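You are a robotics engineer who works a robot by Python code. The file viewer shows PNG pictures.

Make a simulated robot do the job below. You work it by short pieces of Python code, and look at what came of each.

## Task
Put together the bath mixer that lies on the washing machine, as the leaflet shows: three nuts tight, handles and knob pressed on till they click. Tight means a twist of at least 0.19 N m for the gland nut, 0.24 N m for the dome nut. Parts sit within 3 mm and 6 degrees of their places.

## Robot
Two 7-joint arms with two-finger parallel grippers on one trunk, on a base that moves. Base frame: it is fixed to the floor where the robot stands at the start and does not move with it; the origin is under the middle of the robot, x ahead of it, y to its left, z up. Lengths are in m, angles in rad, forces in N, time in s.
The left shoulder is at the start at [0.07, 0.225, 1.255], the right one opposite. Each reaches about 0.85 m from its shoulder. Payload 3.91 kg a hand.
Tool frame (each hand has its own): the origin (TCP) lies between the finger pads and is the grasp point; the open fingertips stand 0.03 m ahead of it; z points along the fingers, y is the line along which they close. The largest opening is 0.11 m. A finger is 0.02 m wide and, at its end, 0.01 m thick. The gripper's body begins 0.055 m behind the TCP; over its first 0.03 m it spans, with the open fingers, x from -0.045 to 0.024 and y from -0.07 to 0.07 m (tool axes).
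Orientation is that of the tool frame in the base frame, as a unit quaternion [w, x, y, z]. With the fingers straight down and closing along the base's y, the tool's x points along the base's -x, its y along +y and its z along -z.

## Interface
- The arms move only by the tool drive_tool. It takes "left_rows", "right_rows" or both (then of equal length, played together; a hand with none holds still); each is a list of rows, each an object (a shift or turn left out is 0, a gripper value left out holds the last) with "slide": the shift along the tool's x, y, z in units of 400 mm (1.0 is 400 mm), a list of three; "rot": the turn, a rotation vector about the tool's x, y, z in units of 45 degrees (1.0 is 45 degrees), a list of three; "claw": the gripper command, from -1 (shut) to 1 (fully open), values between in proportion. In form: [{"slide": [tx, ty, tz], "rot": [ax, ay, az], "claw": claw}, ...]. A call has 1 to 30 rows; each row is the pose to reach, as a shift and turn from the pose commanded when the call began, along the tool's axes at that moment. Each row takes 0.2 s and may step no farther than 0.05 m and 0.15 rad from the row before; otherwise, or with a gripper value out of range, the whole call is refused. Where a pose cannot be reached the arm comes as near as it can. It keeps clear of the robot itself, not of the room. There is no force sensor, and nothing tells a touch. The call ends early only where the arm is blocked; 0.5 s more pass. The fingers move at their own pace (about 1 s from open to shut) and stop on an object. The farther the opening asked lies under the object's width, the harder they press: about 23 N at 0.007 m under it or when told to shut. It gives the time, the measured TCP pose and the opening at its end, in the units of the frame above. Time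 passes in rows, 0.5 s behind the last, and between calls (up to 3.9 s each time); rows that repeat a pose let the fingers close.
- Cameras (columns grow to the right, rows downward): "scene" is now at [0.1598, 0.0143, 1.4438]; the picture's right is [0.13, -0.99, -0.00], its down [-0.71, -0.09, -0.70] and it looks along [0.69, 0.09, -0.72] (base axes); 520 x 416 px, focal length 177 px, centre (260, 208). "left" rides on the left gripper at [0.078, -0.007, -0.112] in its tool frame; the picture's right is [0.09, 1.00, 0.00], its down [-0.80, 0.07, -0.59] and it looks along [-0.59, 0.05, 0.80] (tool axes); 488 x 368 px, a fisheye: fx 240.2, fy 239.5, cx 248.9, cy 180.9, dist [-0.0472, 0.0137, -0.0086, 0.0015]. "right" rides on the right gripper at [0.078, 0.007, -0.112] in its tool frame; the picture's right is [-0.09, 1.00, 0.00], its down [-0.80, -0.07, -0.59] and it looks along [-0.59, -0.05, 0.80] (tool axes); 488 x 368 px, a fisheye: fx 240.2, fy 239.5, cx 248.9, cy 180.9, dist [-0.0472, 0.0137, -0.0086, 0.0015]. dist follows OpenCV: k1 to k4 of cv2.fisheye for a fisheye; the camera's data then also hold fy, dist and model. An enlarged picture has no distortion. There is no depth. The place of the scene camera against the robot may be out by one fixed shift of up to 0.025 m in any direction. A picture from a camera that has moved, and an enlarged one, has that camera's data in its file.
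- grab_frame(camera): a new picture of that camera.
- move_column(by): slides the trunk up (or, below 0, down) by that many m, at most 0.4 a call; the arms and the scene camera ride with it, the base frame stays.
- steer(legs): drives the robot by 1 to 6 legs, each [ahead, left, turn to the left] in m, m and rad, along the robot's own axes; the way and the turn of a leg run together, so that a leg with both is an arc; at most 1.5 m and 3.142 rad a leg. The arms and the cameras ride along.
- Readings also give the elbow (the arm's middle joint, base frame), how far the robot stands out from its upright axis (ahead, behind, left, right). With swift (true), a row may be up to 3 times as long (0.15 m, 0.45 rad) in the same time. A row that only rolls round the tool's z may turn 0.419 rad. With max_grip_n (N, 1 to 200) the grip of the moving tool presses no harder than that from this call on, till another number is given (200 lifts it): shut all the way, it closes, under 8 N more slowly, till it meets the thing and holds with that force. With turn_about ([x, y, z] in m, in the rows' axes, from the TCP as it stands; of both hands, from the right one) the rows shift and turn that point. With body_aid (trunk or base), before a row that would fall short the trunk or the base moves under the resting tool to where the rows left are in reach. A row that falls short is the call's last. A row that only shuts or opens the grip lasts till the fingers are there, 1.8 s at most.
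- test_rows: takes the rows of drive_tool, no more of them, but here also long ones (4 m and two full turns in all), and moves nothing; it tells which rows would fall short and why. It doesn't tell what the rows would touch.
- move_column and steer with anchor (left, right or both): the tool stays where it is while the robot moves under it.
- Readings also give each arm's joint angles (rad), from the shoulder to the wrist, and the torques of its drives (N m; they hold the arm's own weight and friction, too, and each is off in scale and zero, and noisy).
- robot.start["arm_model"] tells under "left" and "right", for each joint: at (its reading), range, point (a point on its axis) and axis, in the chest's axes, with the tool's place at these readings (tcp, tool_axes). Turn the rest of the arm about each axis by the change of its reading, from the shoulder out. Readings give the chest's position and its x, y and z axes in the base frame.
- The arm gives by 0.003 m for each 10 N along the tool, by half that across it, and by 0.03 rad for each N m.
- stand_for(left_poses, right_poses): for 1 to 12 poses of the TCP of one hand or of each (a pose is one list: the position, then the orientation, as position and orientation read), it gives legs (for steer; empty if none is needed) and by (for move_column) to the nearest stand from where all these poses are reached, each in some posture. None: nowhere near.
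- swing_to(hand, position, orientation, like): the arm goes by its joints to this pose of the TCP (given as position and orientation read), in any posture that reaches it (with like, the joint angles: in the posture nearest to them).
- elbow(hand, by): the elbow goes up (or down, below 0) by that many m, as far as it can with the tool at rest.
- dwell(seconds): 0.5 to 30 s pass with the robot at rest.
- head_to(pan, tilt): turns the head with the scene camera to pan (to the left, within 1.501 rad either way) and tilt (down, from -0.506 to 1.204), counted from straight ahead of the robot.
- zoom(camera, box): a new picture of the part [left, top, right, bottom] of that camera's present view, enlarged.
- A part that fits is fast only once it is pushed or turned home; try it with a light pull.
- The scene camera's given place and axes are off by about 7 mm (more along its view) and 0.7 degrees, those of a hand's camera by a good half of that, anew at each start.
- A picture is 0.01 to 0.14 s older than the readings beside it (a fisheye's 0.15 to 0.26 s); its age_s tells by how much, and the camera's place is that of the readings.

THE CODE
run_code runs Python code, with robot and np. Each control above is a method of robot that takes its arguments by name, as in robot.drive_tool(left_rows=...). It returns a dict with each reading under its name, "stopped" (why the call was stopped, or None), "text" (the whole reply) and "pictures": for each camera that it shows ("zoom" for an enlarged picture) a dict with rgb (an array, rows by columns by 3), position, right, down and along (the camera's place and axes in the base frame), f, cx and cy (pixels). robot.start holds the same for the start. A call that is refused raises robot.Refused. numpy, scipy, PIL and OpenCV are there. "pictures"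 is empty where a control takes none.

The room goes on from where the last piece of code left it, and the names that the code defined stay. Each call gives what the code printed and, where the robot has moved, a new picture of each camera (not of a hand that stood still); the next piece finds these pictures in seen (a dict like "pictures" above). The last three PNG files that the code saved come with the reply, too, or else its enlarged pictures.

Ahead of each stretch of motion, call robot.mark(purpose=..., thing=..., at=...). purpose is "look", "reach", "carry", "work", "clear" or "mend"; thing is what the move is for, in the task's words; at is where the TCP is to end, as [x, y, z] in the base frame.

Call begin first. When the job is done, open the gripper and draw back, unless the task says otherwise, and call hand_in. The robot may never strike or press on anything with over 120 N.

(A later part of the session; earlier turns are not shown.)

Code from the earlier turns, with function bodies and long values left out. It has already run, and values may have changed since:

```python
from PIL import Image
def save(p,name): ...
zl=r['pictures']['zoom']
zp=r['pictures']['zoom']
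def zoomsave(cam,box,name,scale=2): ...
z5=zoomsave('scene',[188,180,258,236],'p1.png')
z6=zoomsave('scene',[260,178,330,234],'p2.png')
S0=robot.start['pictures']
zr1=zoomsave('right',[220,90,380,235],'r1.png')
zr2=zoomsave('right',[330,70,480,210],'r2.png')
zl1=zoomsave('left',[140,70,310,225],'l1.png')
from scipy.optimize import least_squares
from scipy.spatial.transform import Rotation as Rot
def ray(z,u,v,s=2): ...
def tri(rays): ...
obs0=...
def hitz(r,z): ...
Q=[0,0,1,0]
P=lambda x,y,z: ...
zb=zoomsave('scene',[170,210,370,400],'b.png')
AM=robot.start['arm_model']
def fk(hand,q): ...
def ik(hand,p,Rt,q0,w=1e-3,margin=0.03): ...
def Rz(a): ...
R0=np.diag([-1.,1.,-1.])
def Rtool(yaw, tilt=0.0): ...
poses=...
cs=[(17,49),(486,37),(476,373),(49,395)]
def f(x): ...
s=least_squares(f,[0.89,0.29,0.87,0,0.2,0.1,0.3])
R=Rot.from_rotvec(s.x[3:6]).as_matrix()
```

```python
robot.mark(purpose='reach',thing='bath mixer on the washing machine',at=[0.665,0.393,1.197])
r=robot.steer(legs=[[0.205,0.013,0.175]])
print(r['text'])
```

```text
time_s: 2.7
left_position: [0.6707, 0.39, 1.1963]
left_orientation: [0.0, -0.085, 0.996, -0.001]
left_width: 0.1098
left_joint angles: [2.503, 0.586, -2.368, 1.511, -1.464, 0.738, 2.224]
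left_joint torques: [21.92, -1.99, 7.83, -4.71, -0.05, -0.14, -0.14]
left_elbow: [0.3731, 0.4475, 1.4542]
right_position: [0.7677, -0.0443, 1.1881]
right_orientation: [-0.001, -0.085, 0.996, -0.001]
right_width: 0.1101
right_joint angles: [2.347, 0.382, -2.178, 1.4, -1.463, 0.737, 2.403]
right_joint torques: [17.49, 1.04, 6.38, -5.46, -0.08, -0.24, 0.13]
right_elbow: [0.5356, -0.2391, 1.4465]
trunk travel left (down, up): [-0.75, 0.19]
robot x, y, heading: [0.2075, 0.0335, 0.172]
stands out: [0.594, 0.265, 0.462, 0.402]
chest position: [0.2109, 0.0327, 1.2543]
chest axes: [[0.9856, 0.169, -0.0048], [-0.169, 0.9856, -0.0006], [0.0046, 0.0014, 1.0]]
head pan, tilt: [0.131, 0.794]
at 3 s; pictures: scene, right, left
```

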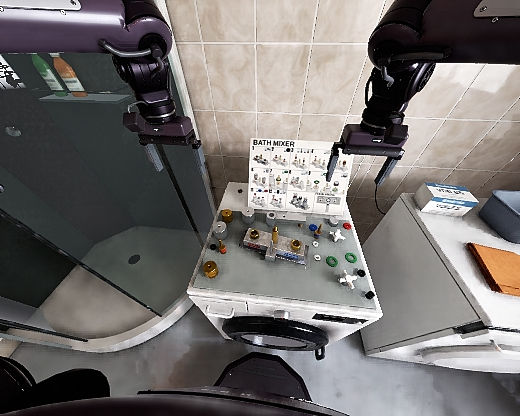

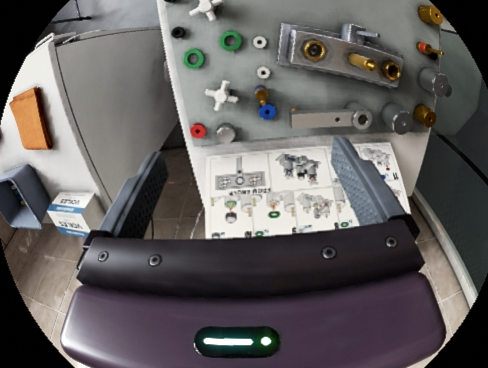

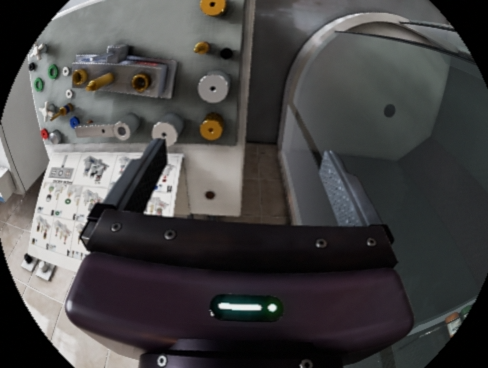

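```python
import cv2, pickle
V={}
def Z(cam,box,name,scale=2):
    r=robot.zoom(camera=cam,box=[float(b) for b in box]); z=dict(r['pictures']['zoom']); z['cam']=cam; z['name']=name
    if cam!='scene' and cam+'_position' in r:
        z['tcp']=np.array(r[cam+'_position']); z['quat']=np.array(r[cam+'_orientation']); z['width']=r[cam+'_width']
    V[name]=z
    im=Image.fromarray(np.asarray(z['rgb']).astype(np.uint8))
    if scale!=1: im=im.resize((int(im.width*scale),int(im.height*scale)),Image.BICUBIC)
    im.save(name+'.png'); return z
for n,z,c in [('z5',z5,'scene'),('z6',z6,'scene'),('zr1',zr1,'right'),('zr2',zr2,'right'),('zl1',zl1,'left')]:
    z=dict(z); z['cam']=c; z['name']=n; V[n]=z
r0=robot.grab_frame(camera='left'); print(r0.keys()); 
for k in seen: print(k,{a:b for a,b in seen[k].items() if a!='rgb'})
Z('scene',[195,205,290,281],'s1a');Z('scene',[260,205,380,301],'s1b')
Z('right',[165,0,305,150],'r1a')
```

```text
dict_keys(['stopped', 'text', 'taken', 'pictures'])
scene {'position': array([0.361 , 0.0722, 1.4437]), 'right': array([ 0.2964, -0.9551, -0.0001]), 'down': array([-0.6842, -0.2123, -0.6977]), 'along': array([ 0.6663,  0.2068, -0.7164]), 'f': 177.2, 'cx': 260.0, 'cy': 208.0, 'age_s': 0.094}
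right {'position': array([ 0.6898, -0.0506,  1.3013]), 'right': array([-0.0827,  0.9966, -0.0025]), 'down': array([0.8021, 0.0681, 0.5933]), 'along': array([ 0.5914,  0.0471, -0.805 ]), 'f': 240.2, 'cx': 248.9, 'cy': 180.9, 'fy': 239.5, 'dist': array([-0.0472,  0.0137, -0.0086,  0.0015]), 'model': 'fisheye', 'age_s': 0.21}
left {'position': array([0.5954, 0.3704, 1.3091]), 'right': array([-0.256 ,  0.9667, -0.0001]), 'down': array([0.778 , 0.2061, 0.5934]), 'along': array([ 0.5737,  0.1518, -0.8049]), 'f': 240.2, 'cx': 248.9, 'cy': 180.9, 'fy': 239.5, 'dist': array([-0.0472,  0.0137, -0.0086,  0.0015]), 'model': 'fisheye', 'age_s': 0.176}
at 3 s; pictures: s1a.png, s1b.png, r1a.png
```

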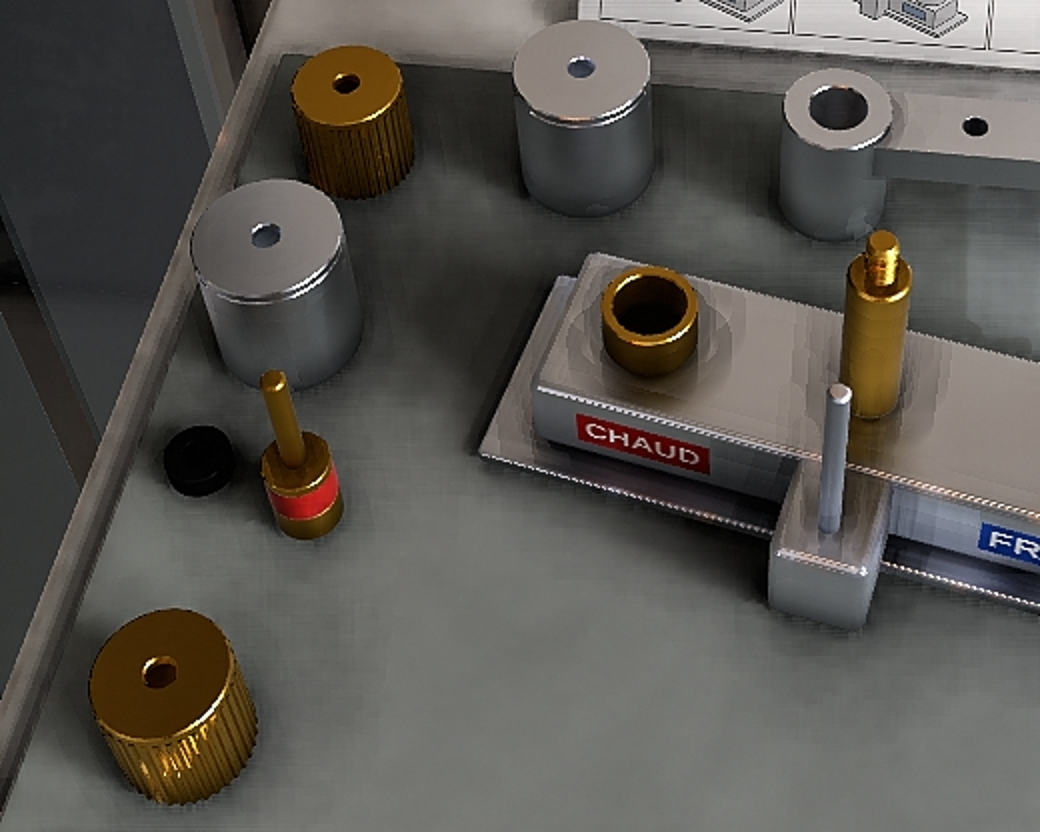

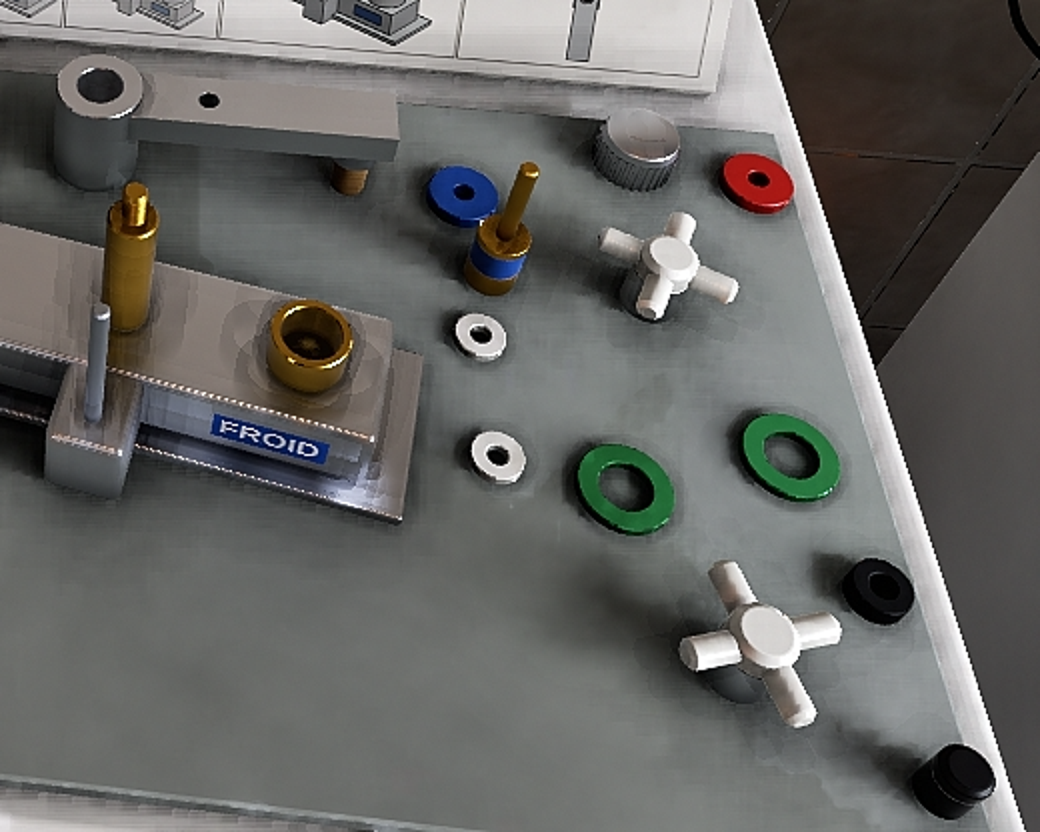

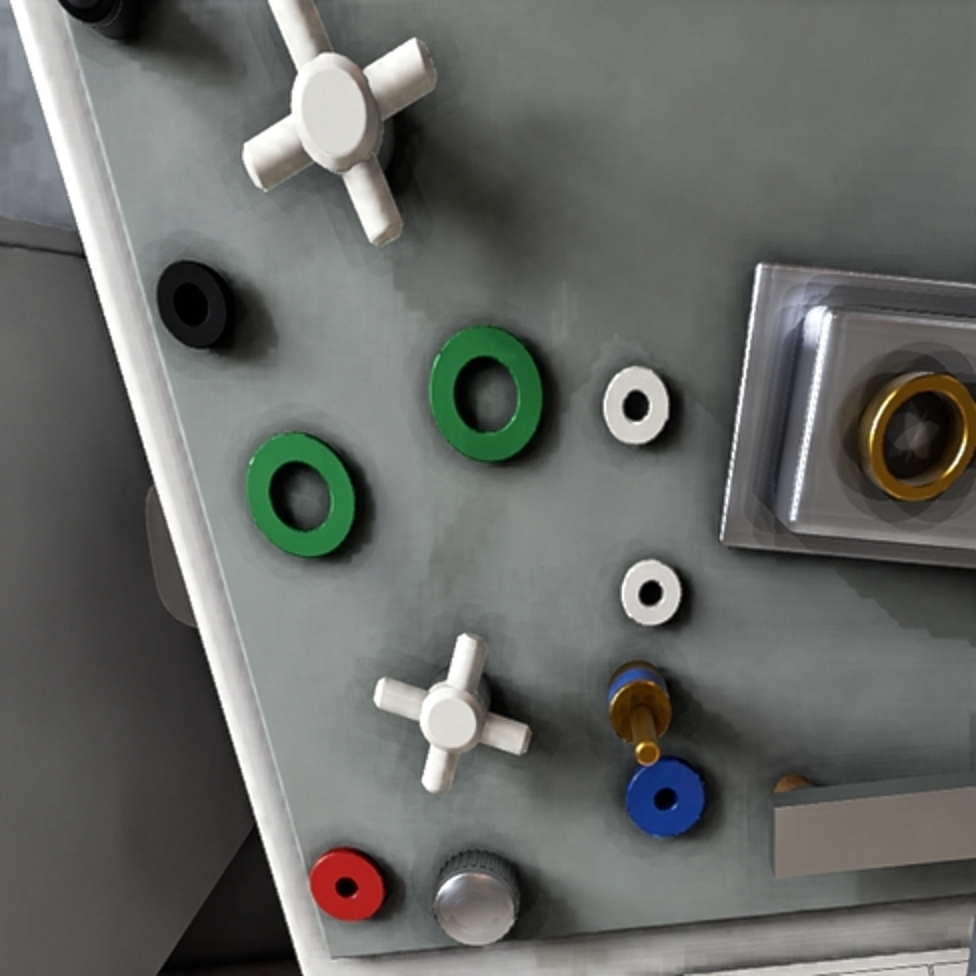

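```python
Z('right',[275,10,415,145],'r1b');Z('left',[125,0,255,150],'l1a');Z('left',[60,35,185,150],'l1b')
for n in ['r1a','r1b','l1a','l1b']: print({a:b for a,b in V[n].items() if a!='rgb'})
```

```text
{'position': array([ 0.6898, -0.0506,  1.3013]), 'right': array([-0.0827,  0.9966, -0.0025]), 'down': array([0.8021, 0.0681, 0.5933]), 'along': array([ 0.5914,  0.0471, -0.805 ]), 'f': 530.2, 'cx': 289.9, 'cy': 556.7, 'age_s': 0.21, 'cam': 'right', 'name': 'r1a'}
{'position': array([ 0.6898, -0.0506,  1.3013]), 'right': array([-0.0827,  0.9966, -0.0025]), 'down': array([0.8021, 0.0681, 0.5933]), 'along': array([ 0.5914,  0.0471, -0.805 ]), 'f': 454.6, 'cx': -50.2, 'cy': 555.9, 'age_s': 0.21, 'cam': 'right', 'name': 'r1b'}
{'position': array([0.5954, 0.3704, 1.3091]), 'right': array([-0.256 ,  0.9667, -0.0001]), 'down': array([0.778 , 0.2061, 0.5934]), 'along': array([ 0.5737,  0.1518, -0.8049]), 'f': 476.7, 'cx': 423.8, 'cy': 549.7, 'age_s': 0.176, 'cam': 'left', 'name': 'l1a'}
{'position': array([0.5954, 0.3704, 1.3091]), 'right': array([-0.256 ,  0.9667, -0.0001]), 'down': array([0.778 , 0.2061, 0.5934]), 'along': array([ 0.5737,  0.1518, -0.8049]), 'f': 454.9, 'cx': 613.1, 'cy': 511.8, 'age_s': 0.176, 'cam': 'left', 'name': 'l1b'}
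at 3 s; pictures: r1b.png, l1a.png, l1b.png
```

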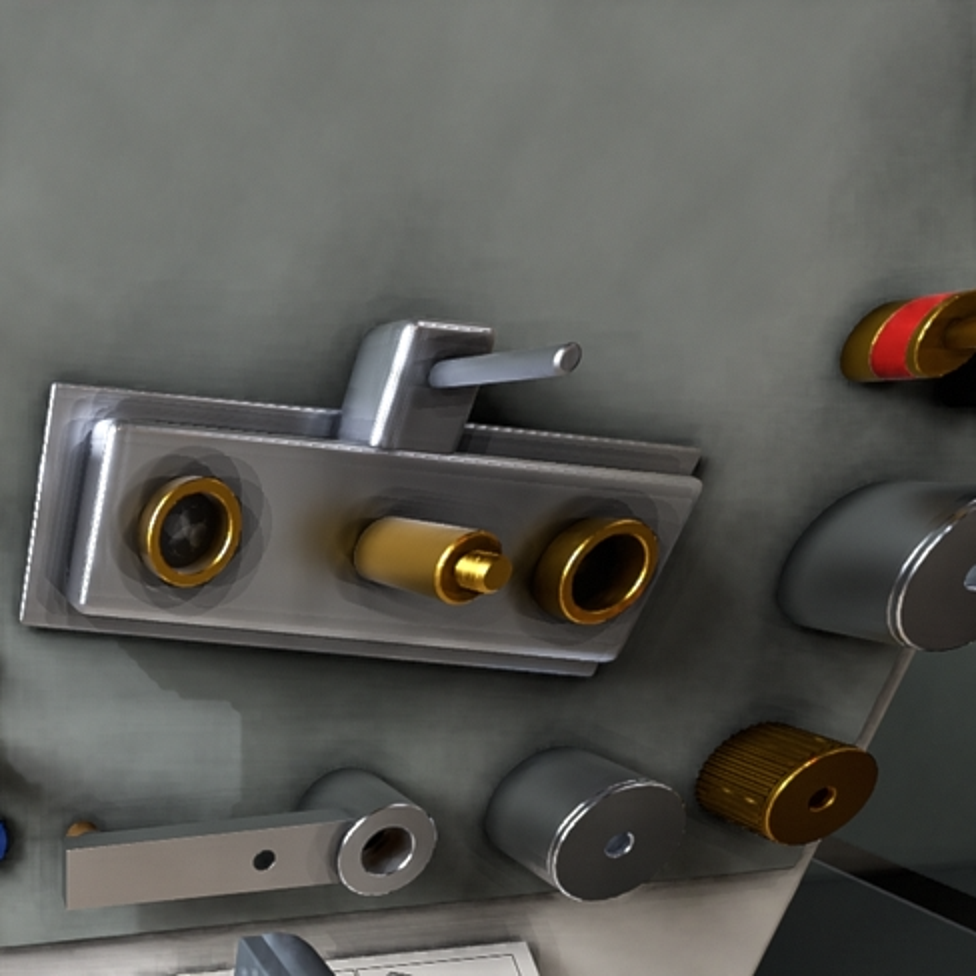

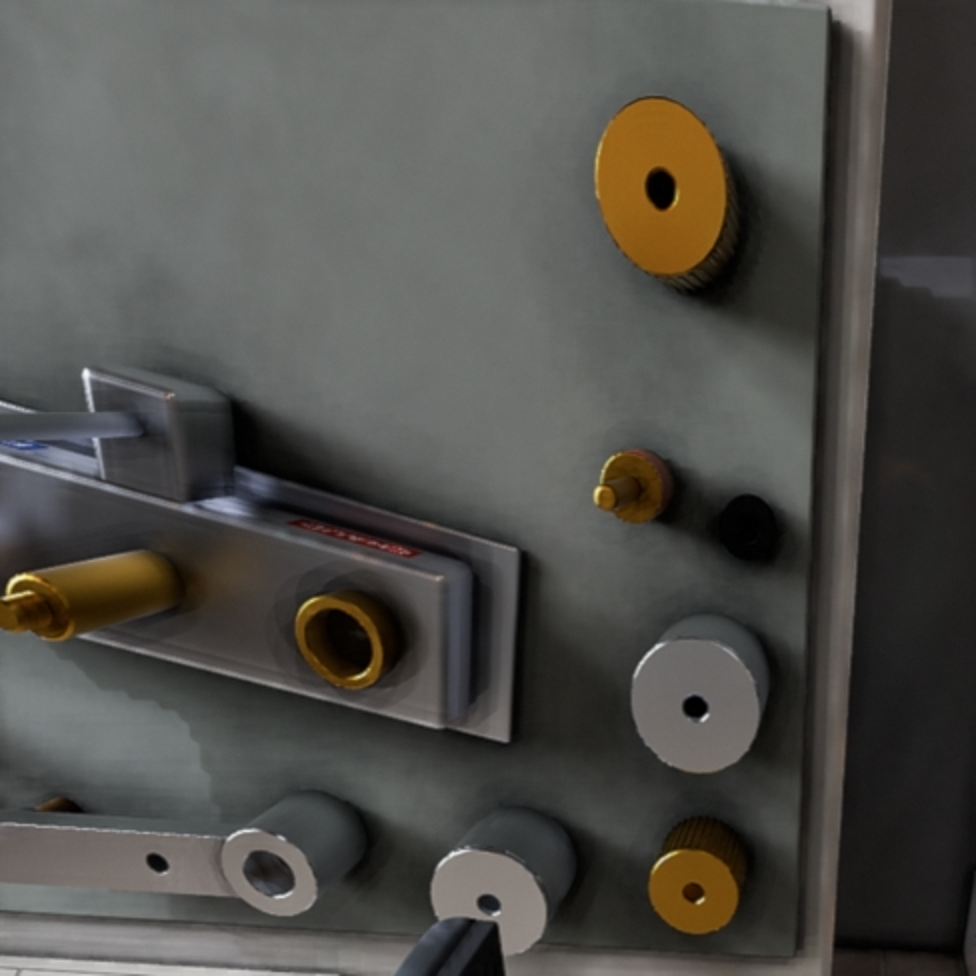

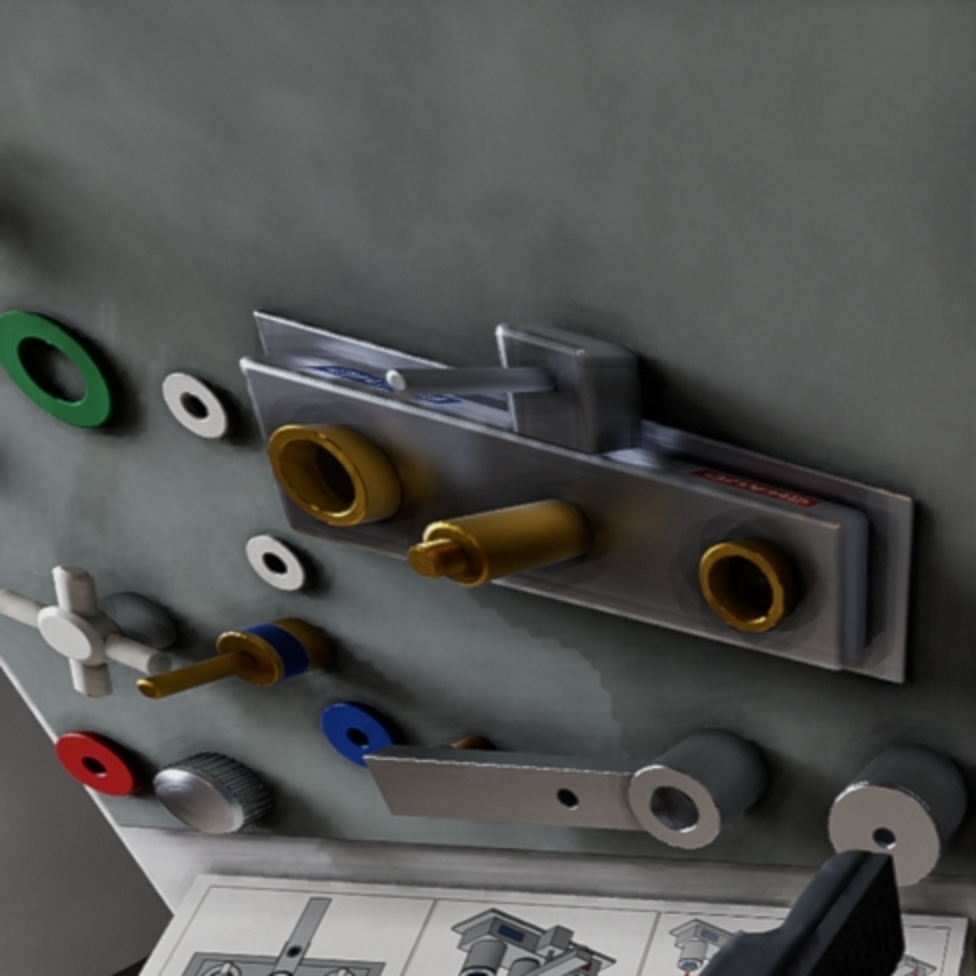

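```python
def pk(z): return (z['cam'],)+tuple(np.round(z['position'],5))+tuple(np.round(z['right'],4))
def Rnom(z):
    M=np.c_[z['right'],z['down'],z['along']]; U,_,Vt=np.linalg.svd(M); return U@Vt
CAL={'left':np.zeros(6),'right':np.zeros(6),'scene':np.zeros(6)}; PN={}
def campose(z,cal=None,pn=None):
    c=CAL[z['cam']] if cal is None else cal
    n=PN.get(pk(z),np.zeros(6)) if pn is None else pn
    R=Rnom(z); o=np.array(z['position'])+R@c[:3]+n[:3]
    return o, Rot.from_rotvec(n[3:]).as_matrix()@R@Rot.from_rotvec(c[3:]).as_matrix()
def proj(z,P,s=2,cp=None):
    o,R=cp if cp is not None else campose(z); q=(np.asarray(P)-o)@R
    return np.stack([(z['f']*q[...,0]/q[...,2]+z['cx'])*s-0.5,(z['f']*q[...,1]/q[...,2]+z['cy'])*s-0.5],-1)
def cray(z,u,v,s=2):
    o,R=campose(z); d=R@np.array([((u+.5)/s-z['cx'])/z['f'],((v+.5)/s-z['cy'])/z['f'],1]); return o,d/np.linalg.norm(d)
OBS=[]
def add(view,**kw):
    for k,uv in kw.items(): OBS.append((view,k,float(uv[0]),float(uv[1]),uv[2] if len(uv)>2 else 2.0))
nm={id(z5):'z5',id(z6):'z6',id(zr1):'zr1',id(zr2):'zr2',id(zl1):'zl1'}
for k,o in obs0.items():
    for z,u,v in o: add(nm[id(z)],**{k:(u,v,3.0 if k in('bwL','dome','knob') else 2.0)})
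add('z5',rod=(893,236)); add('z6',cold=(118,310),discB=(322,172))
add('s1a',nutA=(159,671),spR=(273,379),bwL=(198,453,4),shr1=(264,235),nutB=(346,83),shr2=(581,67),spout=(838,107),spouth=(975,126),hot=(650,303),post=(883,241),rod=(840,393))
add('s1b',spout=(100,85),spouth=(209,100),post=(135,191),rod=(100,312),cold=(312,332),discB=(464,192),spB=(529,170),dome=(643,133,4),discR=(759,179),h2=(672,258),ww2=(481,334),ww1=(498,455),g1=(627,486),g2=(792,453),bwR=(882,587),h1=(769,636),knob=(967,769,3))
add('r1a',h1=(333,112),bwR=(191,305),g1=(486,394),g2=(300,495),ww1=(636,405),ww2=(651,593),h2=(449,721),spB=(647,753),discB=(666,798),discR=(346,887),dome=(474,908,4),cold=(922,437))
add('r1b',cold=(192,531),rod=(569,358),post=(497,573),hot=(609,570),spouth=(264,859),spout=(387,851),shr2=(619,845),nutB=(822,797))
add('l1a',nutA=(660,188),spR=(604,496),bwL=(747,528,3),shr1=(695,708),nutB=(693,892),shr2=(489,904),spout=(268,872),spouth=(157,862),hot=(340,641))
add('l1b',g1=(49,368),ww1=(194,405),ww2=(274,562),cold=(316,475),rod=(396,381),post=(421,560),hot=(742,586),h2=(64,634),spB=(147,688),discR=(94,764),discB=(357,736),spouth=(567,797),spout=(673,807),shr2=(883,838))
LM={}
EXTRA=[]
def BA(verbose=True,sp=0.0004,sr=0.001):
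    names=sorted({o[1] for o in OBS}); keys=sorted({pk(V[o[0]]) for o in OBS})
    for n in names:
        if n not in LM: LM[n]=tri([cray(V[o[0]],o[2],o[3]) for o in OBS if o[1]==n])[0]
    cams=['left','right','scene']; ni={n:i for i,n in enumerate(names)}; ki={k:i for i,k in enumerate(keys)}
    x0=np.r_[np.concatenate([CAL[c] for c in cams]),np.concatenate([PN.get(k,np.zeros(6)) for k in keys]),np.concatenate([LM[n] for n in names])]
    byv={}
    for o in OBS: byv.setdefault(o[0],[]).append(o)
    pre=[(V[v],Rnom(V[v]),cams.index(V[v]['cam']),ki[pk(V[v])],np.array([ni[o[1]] for o in os]),np.array([[o[2],o[3]] for o in os]),np.array([o[4] for o in os])) for v,os in byv.items()]
    sc=np.array([[.003]*3+[.005]*3]*2+[[.015]*3+[.01]*3])
    def f(x):
        C=x[:18].reshape(3,6);N=x[18:18+6*len(keys)].reshape(-1,6);L=x[18+6*len(keys):].reshape(-1,3)
        RC=Rot.from_rotvec(C[:,3:]).as_matrix();RN=Rot.from_rotvec(N[:,3:]).as_matrix()
        res=[]
        for z,R,ci,k,idx,uv,sg in pre:
            cp=(z['position']+R@C[ci,:3]+N[k,:3],RN[k]@R@RC[ci])
            res.append(((proj(z,L[idx],cp=cp)-uv)/sg[:,None]).ravel())
        res+= [(C/sc).ravel(),(N/np.array([sp]*3+[sr]*3)).ravel()]
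        for e in EXTRA: res.append(np.atleast_1d(e(dict(zip(cams,C)),dict(zip(names,L)))))
        return np.concatenate(res)
    s=least_squares(f,x0,x_scale=0.001,loss='soft_l1',f_scale=2.0)
    x=s.x; cov=np.linalg.inv(s.jac.T@s.jac); sd=np.sqrt(np.diag(cov))
    for i,c in enumerate(cams): CAL[c]=x[6*i:6*i+6]
    for k,i in ki.items(): PN[k]=x[18+6*i:24+6*i]
    b=18+6*len(keys)
    for n,i in ni.items(): LM[n]=x[b+3*i:b+3*i+3]
    if verbose:
        print('cost',s.cost,len(s.fun)-len(x))
        for i,c in enumerate(cams): print(c,np.round(CAL[c]*1e3,2),np.round(sd[6*i:6*i+6]*1e3,2))
        if verbose>1:
            for k in keys: print(k[:4],np.round(PN[k]*1e3,2))
            for n,i in ni.items(): print(n,LM[n],np.round(sd[b+3*i:b+3*i+3]*1e3,1))
        for o in OBS:
            e=proj(V[o[0]],LM[o[1]])-o[2:4]
            if np.abs(e).max()>2.5*o[4]: print('  out',o[:2],np.round(e,1))
BA(2)
```

```text
cost 24.391745089308042 174
left [ 0.33  0.09 -7.5   1.15  0.52 -1.44] [2.02 2.15 3.38 3.   3.14 2.83]
right [-0.15 -0.84  5.21 -7.86  1.02  1.16] [2.48 2.33 3.51 3.46 3.23 2.73]
scene [ 2.64  9.77 -2.89  5.49 -4.66 -2.86] [2.64 2.79 3.31 3.09 3.34 3.01]
('left', np.float64(0.4403), np.float64(0.2684), np.float64(1.3088)) [ 0.14  0.15  0.13  0.32 -0.53  0.43]
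('left', np.float64(0.5954), np.float64(0.3704), np.float64(1.3091)) [-0.16 -0.18 -0.06 -0.44  0.51 -0.36]
('right', np.float64(0.463), np.float64(-0.1627), np.float64(1.3009)) [ 0.01  0.13  0.11  0.36 -0.21  0.29]
('right', np.float64(0.6898), np.float64(-0.0506), np.float64(1.3013)) [ 0.04 -0.13 -0.17 -0.31 -0.1  -0.3 ]
('scene', np.float64(0.1598), np.float64(0.0143), np.float64(1.4438)) [-0.2  -0.14  0.07 -0.03  0.34 -0.74]
('scene', np.float64(0.361), np.float64(0.0722), np.float64(1.4437)) [ 0.17  0.17 -0.07  0.11 -0.38  0.8 ]
bwL [0.6418 0.3407 0.8734] [2.8 2.3 4.1]
bwR [ 0.6989 -0.1734  0.8753] [3.3 3.  3.6]
cold [0.7122 0.0528 0.9239] [2.9 2.5 3.5]
discB [ 0.8456 -0.0034  0.873 ] [3.4 2.8 3.7]
discR [ 0.8959 -0.1351  0.8727] [3.7 3.1 3.8]
dome [ 0.8947 -0.0788  0.8863] [4.3 3.  4.4]
g1 [ 0.715  -0.0807  0.8711] [3.2 2.9 3.6]
g2 [ 0.7495 -0.1442  0.8716] [3.3 3.  3.7]
h1 [ 0.6528 -0.1221  0.9009] [3.1 2.8 3.5]
h2 [ 0.813  -0.0886  0.9014] [3.3 2.9 3.6]
hot [0.7116 0.2029 0.9233] [2.8 2.3 3.6]
knob [ 0.631  -0.1898  0.8871] [3.5 3.1 4.2]
nutA [0.555  0.2995 0.9089] [2.5 2.2 3.7]
nutB [0.7841 0.3475 0.9092] [2.9 2.3 3.7]
post [0.7115 0.128  0.9852] [2.8 2.3 3.4]
rod [0.6616 0.1277 0.9771] [2.7 2.3 3.4]
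shr1 [0.7008 0.3366 0.9227] [2.8 2.2 3.8]
shr2 [0.8065 0.2618 0.9229] [3.  2.4 3.6]
spB [ 0.8053 -0.0195  0.9433] [3.2 2.7 3.5]
spR [0.6368 0.2981 0.9433] [2.6 2.2 3.6]
spout [0.8177 0.1671 0.9201] [3.1 2.5 3.6]
spouth [0.8274 0.1182 0.9161] [3.1 2.5 3.6]
ww1 [ 0.714  -0.0304  0.8705] [3.1 2.8 3.6]
ww2 [ 0.7706 -0.0185  0.8709] [3.2 2.8 3.6]
at 3 s; pictures: none, as the robot has not moved
```

```python
Z('right',[100,135,190,235],'rf1');Z('right',[315,125,420,230],'rf2');Z('left',[90,125,190,225],'lf1')
```

```text
at 3 s; pictures: rf1.png, rf2.png, lf1.png
```

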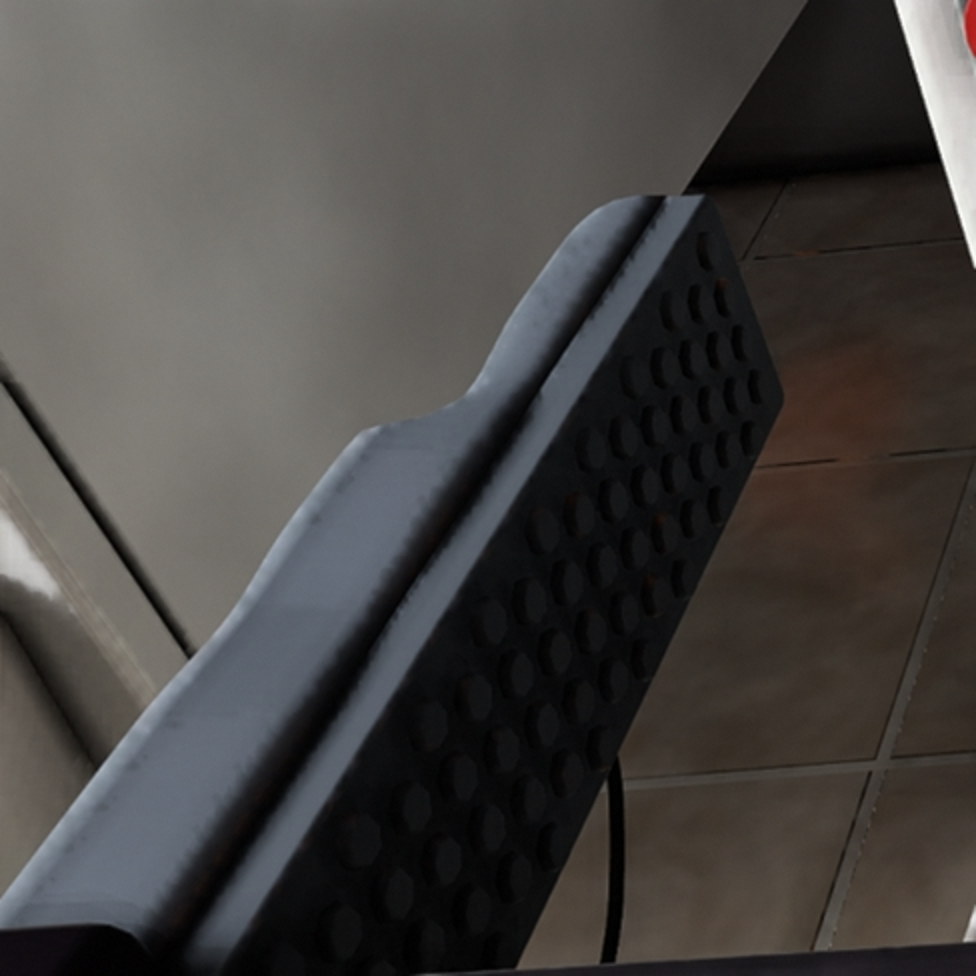

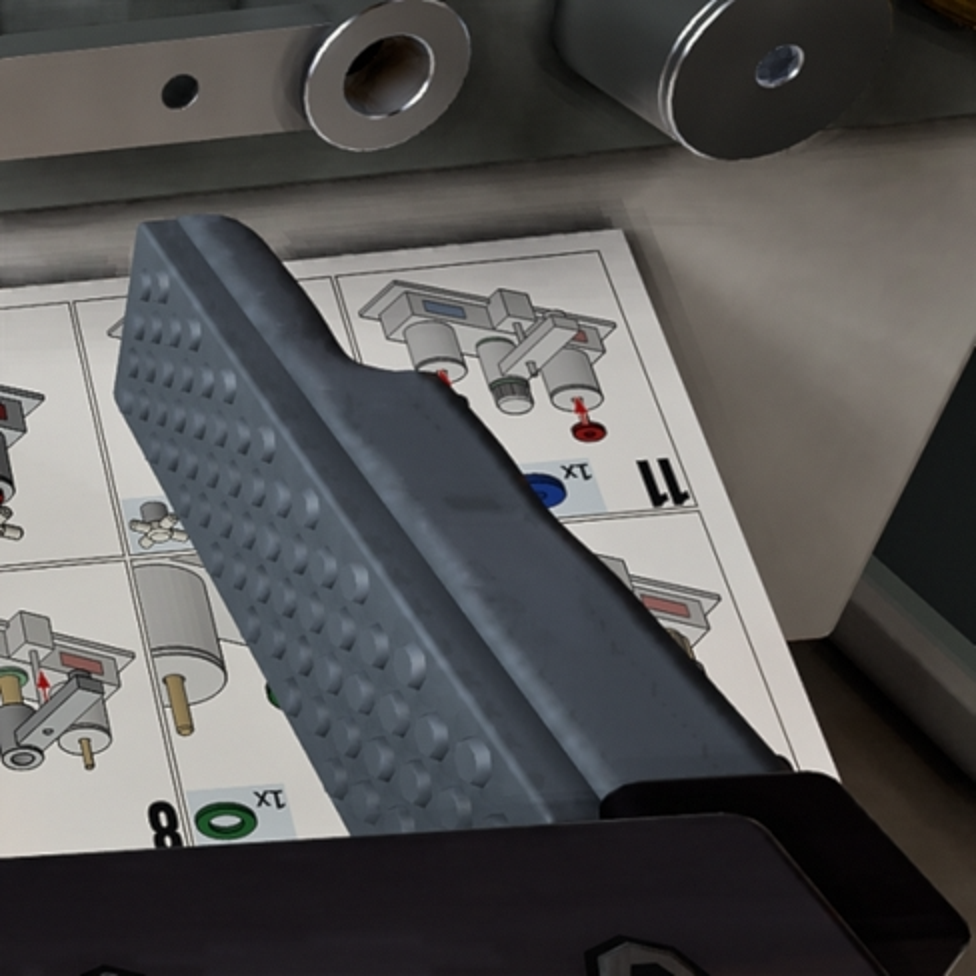

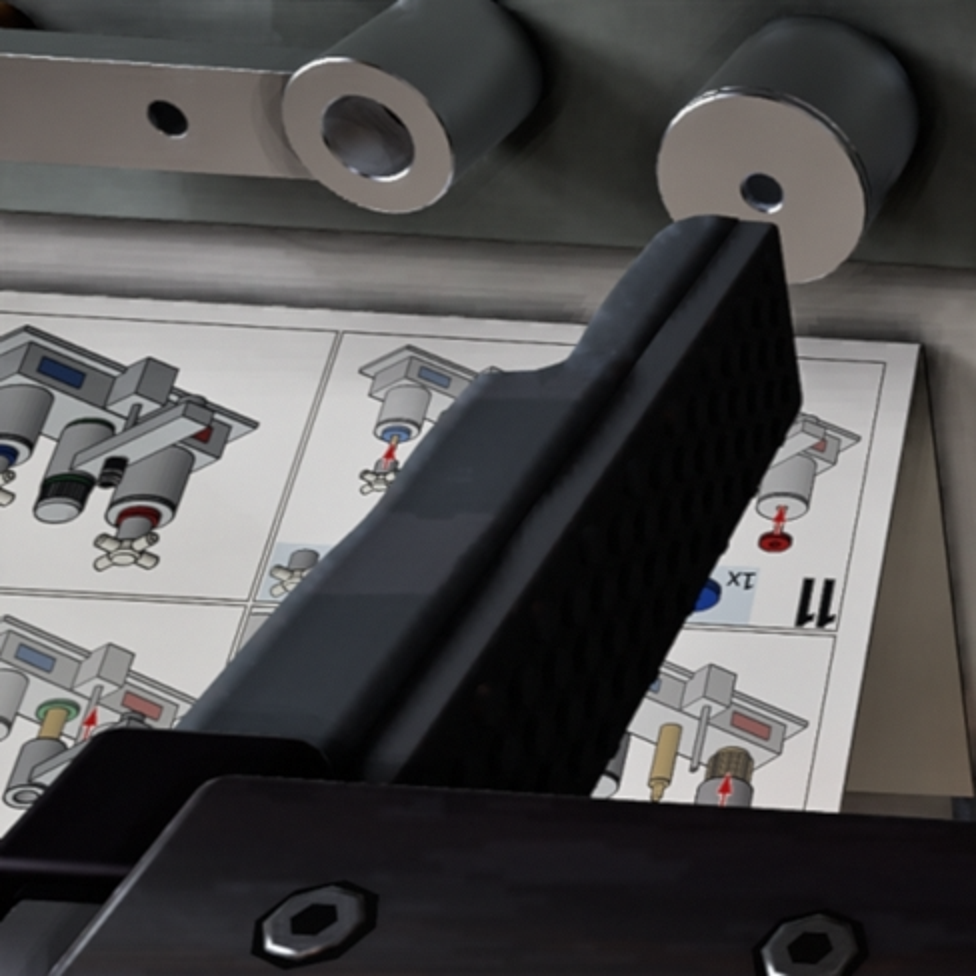

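```python
Z('left',[300,135,400,235],'lf2');Z('scene',[130,105,210,180],'sf1');Z('scene',[315,115,410,195],'sf2')
```

```text
at 3 s; pictures: lf2.png, sf1.png, sf2.png
```

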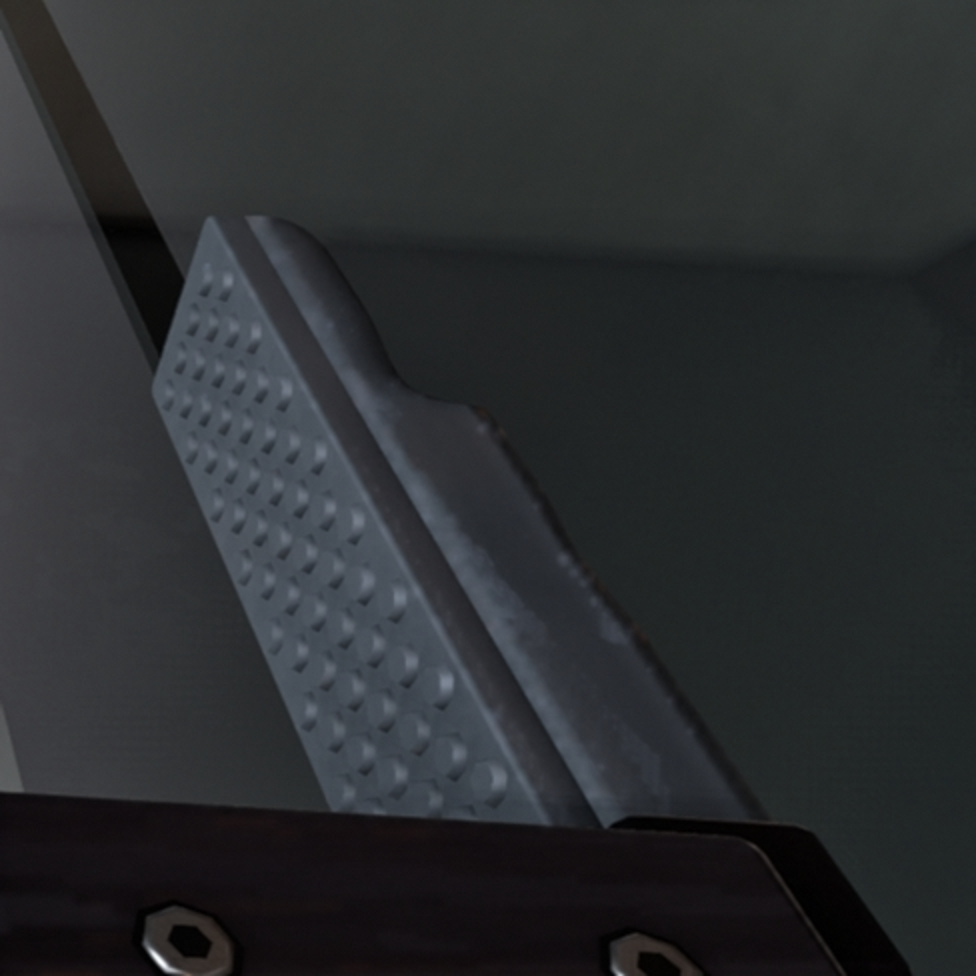

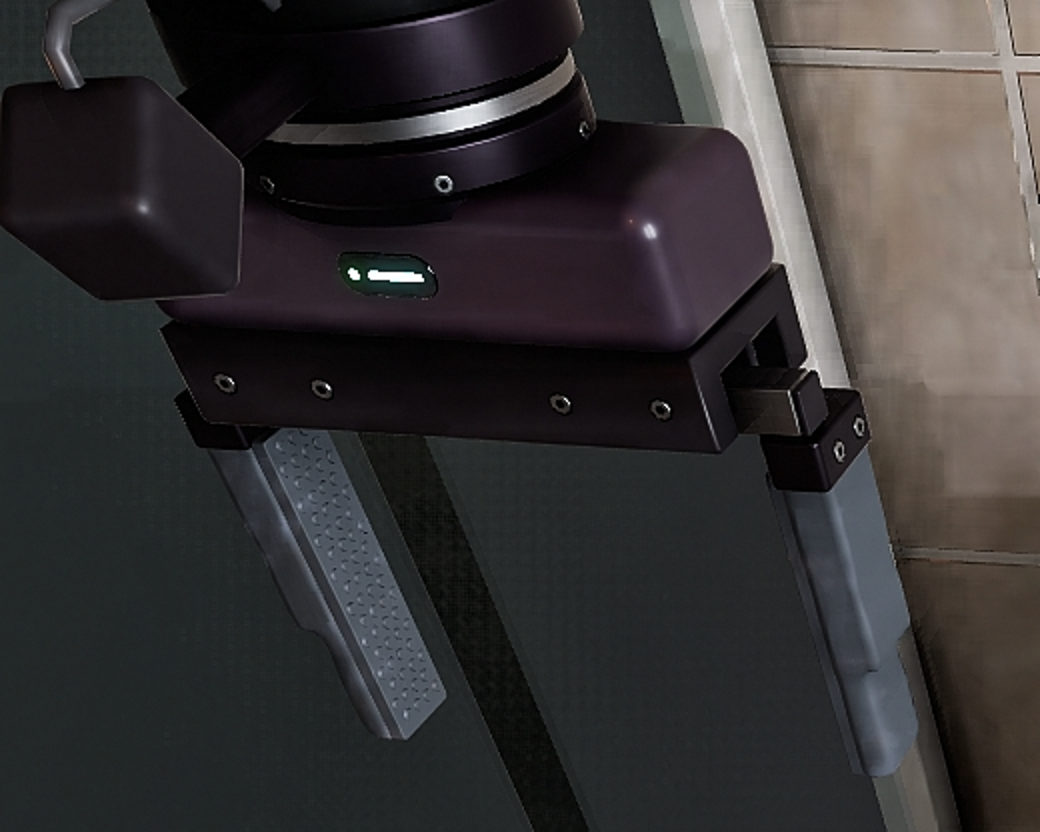

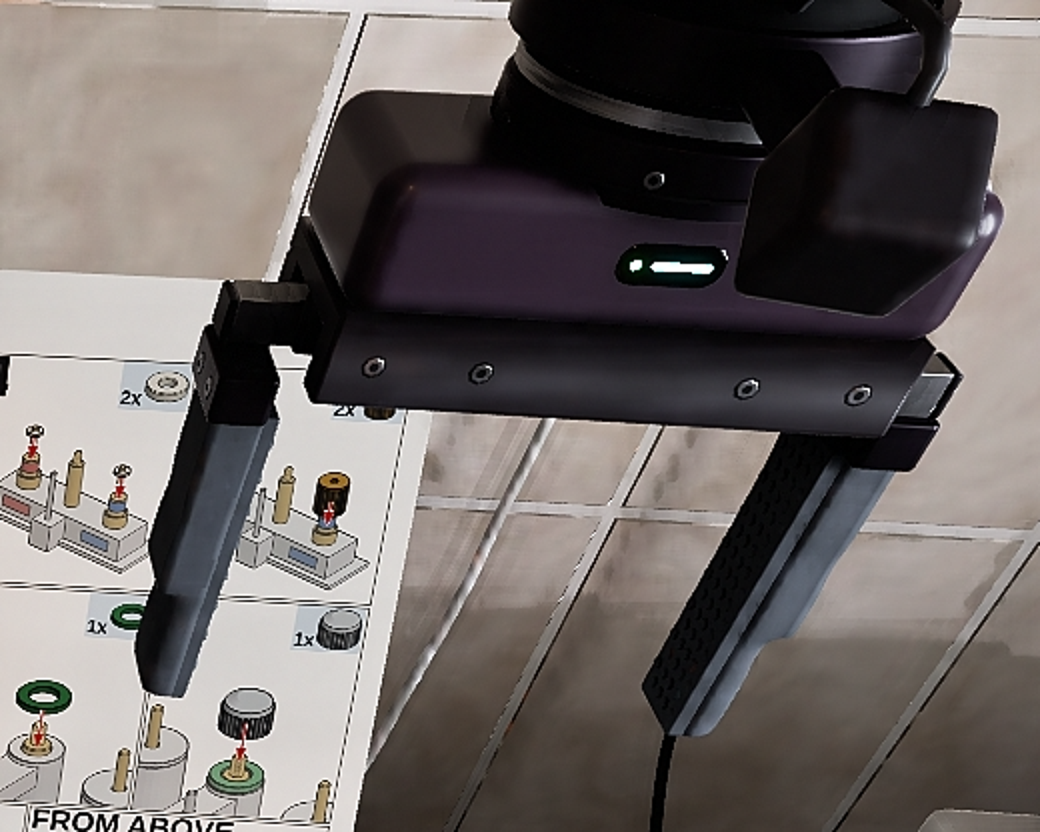

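```python
def mount(h):
    sg=1 if h=='left' else -1; a=np.radians(5.02)*sg; p=np.radians(36.41)
    right=np.array([np.sin(a),np.cos(a),0]); rad=np.array([np.cos(a),-np.sin(a),0]); zz=np.array([0,0,1.])
    along=-np.sin(p)*rad+np.cos(p)*zz; down=np.cross(along,right)
    return np.array([0.0781,-0.0068*sg,-0.1124]),np.c_[right,down,along]
MT={h:mount(h) for h in('left','right')}
def toolcam(h,c=None):
    c=CAL[h] if c is None else c; t,R=MT[h]
    return t+R@c[:3],R@Rot.from_rotvec(c[3:]).as_matrix()
def toolpose(z,pn=True):
    t,Rm=MT[z['cam']]; n=PN.get(pk(z),np.zeros(6)) if pn else np.zeros(6)
    R=Rot.from_rotvec(n[3:]).as_matrix()@Rnom(z)@Rm.T
    return np.array(z['position'])+n[:3]-R@t,R
FO=[('rf1',(0.01,-0.05505,0.03),(708,195)),('rf1',(-0.01,-0.05505,0.03),(786,399)),('rf2',(0.01,0.05505,0.03),(138,222)),('rf2',(-0.01,0.05505,0.03),(114,398)),
    ('lf1',(0.01,-0.055,0.03),(778,223)),('lf1',(-0.01,-0.055,0.03),(803,405)),('lf2',(0.01,0.055,0.03),(209,216)),('lf2',(-0.01,0.055,0.03),(151,388))]
def fing(C,L):
    return np.concatenate([(proj(V[v],np.array(p),cp=toolcam(V[v]['cam'],C[V[v]['cam']]))-uv)/4.0 for v,p,uv in FO])
print(np.round(fing(CAL,LM)*4,1))
EXTRA[:]=[fing]
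BA(2); print(np.round(fing(CAL,LM)*4,1))
for v,h,pts in [('sf1','lf1',[((0.01,0.055,0.03),(406,741)),((-0.01,0.055,0.03),(448,695))]),('sf2','rf1',[((0.01,-0.055,0.03),(669,737)),((-0.01,-0.055,0.03),(642,688))])]:
    p,R=toolpose(V[h])
    for a,uv in pts: print(v,proj(V[v],p+R@np.array(a))-uv)
```

```text
[ 41.6 -78.9  35.9 -70.8  -9.6 -57.8 -11.1 -53.3  45.5 -37.5  42.7 -35.3  -1.9 -40.4  -1.3 -33. ]
cost 35.03135513523606 190
left [ 2.29 -3.82 -1.35  3.29  0.02  0.5 ] [0.44 0.51 0.52 2.68 2.14 1.82]
right [ 0.86 -7.17 10.82 -7.89  1.35  3.58] [0.46 0.53 0.46 3.16 2.41 1.75]
scene [ 0.83 15.4   1.95  4.88 -4.54 -0.92] [1.63 1.91 0.92 3.04 2.57 2.15]
('left', np.float64(0.4403), np.float64(0.2684), np.float64(1.3088)) [-0.    0.12  0.12  0.24 -0.24  0.37]
('left', np.float64(0.5954), np.float64(0.3704), np.float64(1.3091)) [-0.14 -0.27 -0.08 -0.5   0.43 -0.44]
('right', np.float64(0.463), np.float64(-0.1627), np.float64(1.3009)) [-0.02  0.2   0.07  0.46 -0.06  0.44]
('right', np.float64(0.6898), np.float64(-0.0506), np.float64(1.3013)) [ 0.2  -0.1  -0.1  -0.24 -0.38 -0.46]
('scene', np.float64(0.1598), np.float64(0.0143), np.float64(1.4438)) [-0.28 -0.13  0.08 -0.05  0.51 -0.67]
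('scene', np.float64(0.361), np.float64(0.0722), np.float64(1.4437)) [ 0.25  0.17 -0.09  0.17 -0.54  0.71]
bwL [0.6409 0.3425 0.8658] [1.3 1.  2.1]
bwR [ 0.6971 -0.1718  0.8672] [1.2 0.9 1.5]
cold [0.7108 0.0543 0.916 ] [1.  0.7 1.1]
discB [ 0.844 -0.002  0.865] [1.4 0.9 1.5]
discR [ 0.894  -0.1338  0.8646] [1.7 1.  1.7]
dome [ 0.893  -0.0776  0.8781] [2.9 1.1 2.9]
g1 [ 0.7132 -0.0791  0.8632] [1.2 0.8 1.3]
g2 [ 0.7477 -0.1427  0.8635] [1.3 0.9 1.6]
h1 [ 0.651  -0.1204  0.893 ] [1.1 0.8 1.3]
h2 [ 0.8112 -0.0873  0.8934] [1.3 0.9 1.4]
hot [0.7105 0.2045 0.9155] [1.  0.7 1.2]
knob [ 0.629  -0.1881  0.8793] [1.8 1.2 2.7]
nutA [0.554  0.3014 0.9013] [0.9 0.7 1.4]
nutB [0.7832 0.349  0.9015] [1.3 0.9 1.6]
post [0.7104 0.1295 0.9773] [0.8 0.6 0.9]
rod [0.6604 0.1292 0.9693] [0.8 0.6 0.9]
shr1 [0.7    0.3383 0.915 ] [1.2 0.8 1.6]
shr2 [0.8056 0.2633 0.9151] [1.2 0.7 1.3]
spB [ 0.8038 -0.0181  0.9353] [1.1 0.7 1.2]
spR [0.6359 0.2998 0.9356] [0.9 0.7 1.4]
spout [0.8166 0.1685 0.9122] [1.2 0.7 1.3]
spouth [0.8262 0.1196 0.9081] [1.2 0.8 1.3]
ww1 [ 0.7124 -0.0289  0.8626] [1.1 0.8 1.3]
ww2 [ 0.769 -0.017  0.863] [1.2 0.8 1.3]
[ 0.3 -5.3  0.6  4.6  0.4 -3.8 -2.4  3.1  1.1 -3.3  2.5  3.4 -0.5 -4.7 -1.6  6.9]
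sf1 [-2.4705 -6.9654]
sf1 [-1.4107 -6.7081]
sf2 [-2.3808 -4.332 ]
sf2 [-1.8105 -5.9522]
at 3 s; pictures: none, as the robot has not moved
```

```python
from PIL import ImageDraw
def rect(z,c,half=0.035,res=0.0002,frame=None):
    # top view of the level plane through c: up is +x, left is +y
    n=int(round(2*half/res)); g=(np.arange(n)+0.5)*res-half
    X,Y=np.meshgrid(-g,-g,indexing='ij'); Pp=np.stack([c[0]+X,c[1]+Y,np.full_like(X,c[2])],-1)
    uv=proj(z,Pp,s=1,cp=frame).astype(np.float32)
    return cv2.remap(np.asarray(z['rgb']).astype(np.uint8),uv[...,0],uv[...,1],cv2.INTER_CUBIC)
def sample(z,Pp,cp=None):
    uv=proj(z,Pp,s=1,cp=cp).astype(np.float32)
    return cv2.remap(np.asarray(z['rgb']).astype(np.float32),uv[...,0],uv[...,1],cv2.INTER_LINEAR)
def radial(z,c,rmax=0.032):
    rs=np.arange(0.001,rmax,0.0001); a=np.linspace(0,2*np.pi,120,endpoint=False)
    Pp=np.stack([c[0]+np.outer(np.cos(a),rs),c[1]+np.outer(np.sin(a),rs),np.full((len(a),len(rs)),c[2])],-1)
    im=sample(z,Pp); g=np.linalg.norm(np.gradient(im,axis=1),axis=2); m=np.median(g,0)
    from scipy.signal import find_peaks
    pks,_=find_peaks(m,prominence=0.6,distance=6)
    return [(round(rs[i]*2000,1),round(float(m[i]),1)) for i in pks]
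for v,ks in [('l1a',['nutA','bwL','shr1','nutB','spout','spouth','hot','spR']),('r1a',['bwR','g1','g2','ww1','ww2','discB','discR','dome','h1','h2','cold','spB']),('r1b',['cold','spout','spouth','rod','post']),('s1b',['knob','bwR','dome'])]:
    for k in ks: print(v,k,radial(V[v],LM[k]))
def cyl(dr,z,c,r,z0,z1,col,s=2,cp=None,ax=None):
    a=np.linspace(0,2*np.pi,73)
    for zz in {z0,z1}:
        Pp=np.c_[c[0]+r*np.cos(a),c[1]+r*np.sin(a),np.full(73,zz)]
        for p in proj(z,Pp,s,cp)[::2]: dr.point(tuple(p),fill=col); dr.point((p[0]+1,p[1]),fill=col)
def big(z,s=2,gam=1.0):
    a=(255*(np.asarray(z['rgb'])/255.)**gam).astype(np.uint8); im=Image.fromarray(a); return im.resize((int(im.width*s),int(im.height*s)),Image.BICUBIC)
Z('scene',[240,218,285,270],'s2a');Z('scene',[200,205,250,282],'s2b');Z('scene',[300,212,360,262],'s2c')
```

```text
l1a nutA [(np.float64(9.6), 13.1), (np.float64(40.6), 8.2)]
l1a bwL [(np.float64(31.2), 1.1)]
l1a shr1 [(np.float64(9.2), 11.1), (np.float64(50.6), 8.0)]
l1a nutB [(np.float64(9.8), 5.8), (np.float64(41.2), 5.2)]
l1a spout [(np.float64(21.0), 8.0), (np.float64(40.6), 6.2)]
l1a spouth [(np.float64(8.4), 9.8)]
l1a hot [(np.float64(23.4), 6.5), (np.float64(31.8), 5.2)]
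l1a spR [(np.float64(4.2), 4.8), (np.float64(6.8), 6.6)]
r1a bwR [(np.float64(11.4), 3.7), (np.float64(22.2), 14.7), (np.float64(29.4), 1.6)]
r1a g1 [(np.float64(13.2), 1.8), (np.float64(21.4), 9.6), (np.float64(37.4), 5.4)]
r1a g2 [(np.float64(13.0), 1.8), (np.float64(21.2), 9.3), (np.float64(37.2), 6.3)]
r1a ww1 [(np.float64(8.6), 29.7), (np.float64(21.8), 28.1)]
r1a ww2 [(np.float64(8.8), 24.8), (np.float64(21.8), 23.5)]
r1a discB [(np.float64(9.4), 7.7), (np.float64(31.8), 5.2)]
r1a discR [(np.float64(9.0), 9.2), (np.float64(31.6), 7.1)]
r1a dome [(np.float64(33.6), 7.5)]
r1a h1 [(np.float64(17.0), 5.3), (np.float64(23.4), 6.9)]
r1a h2 [(np.float64(16.4), 2.0), (np.float64(18.0), 1.8), (np.float64(22.8), 3.5)]
r1a cold [(np.float64(2.8), 2.9), (np.float64(9.0), 1.9), (np.float64(23.6), 8.1), (np.float64(32.0), 7.1)]
r1a spB [(np.float64(6.0), 8.4), (np.float64(8.4), 11.6)]
r1b cold [(np.float64(23.6), 8.0), (np.float64(32.0), 6.0), (np.float64(55.2), 1.4)]
r1b spout [(np.float64(20.6), 10.3), (np.float64(40.4), 7.0)]
r1b spouth [(np.float64(9.0), 12.6)]
r1b rod [(np.float64(3.4), 2.2), (np.float64(5.2), 4.6), (np.float64(6.6), 9.0)]
r1b post [(np.float64(7.8), 4.6), (np.float64(50.0), 1.3)]
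s1b knob [(np.float64(17.4), 13.9), (np.float64(24.0), 2.0)]
s1b bwR [(np.float64(10.4), 3.1), (np.float64(22.2), 11.6), (np.float64(32.2), 1.5), (np.float64(49.8), 1.5)]
s1b dome [(np.float64(32.8), 4.9)]
at 3 s; pictures: s2a.png, s2b.png, s2c.png
```

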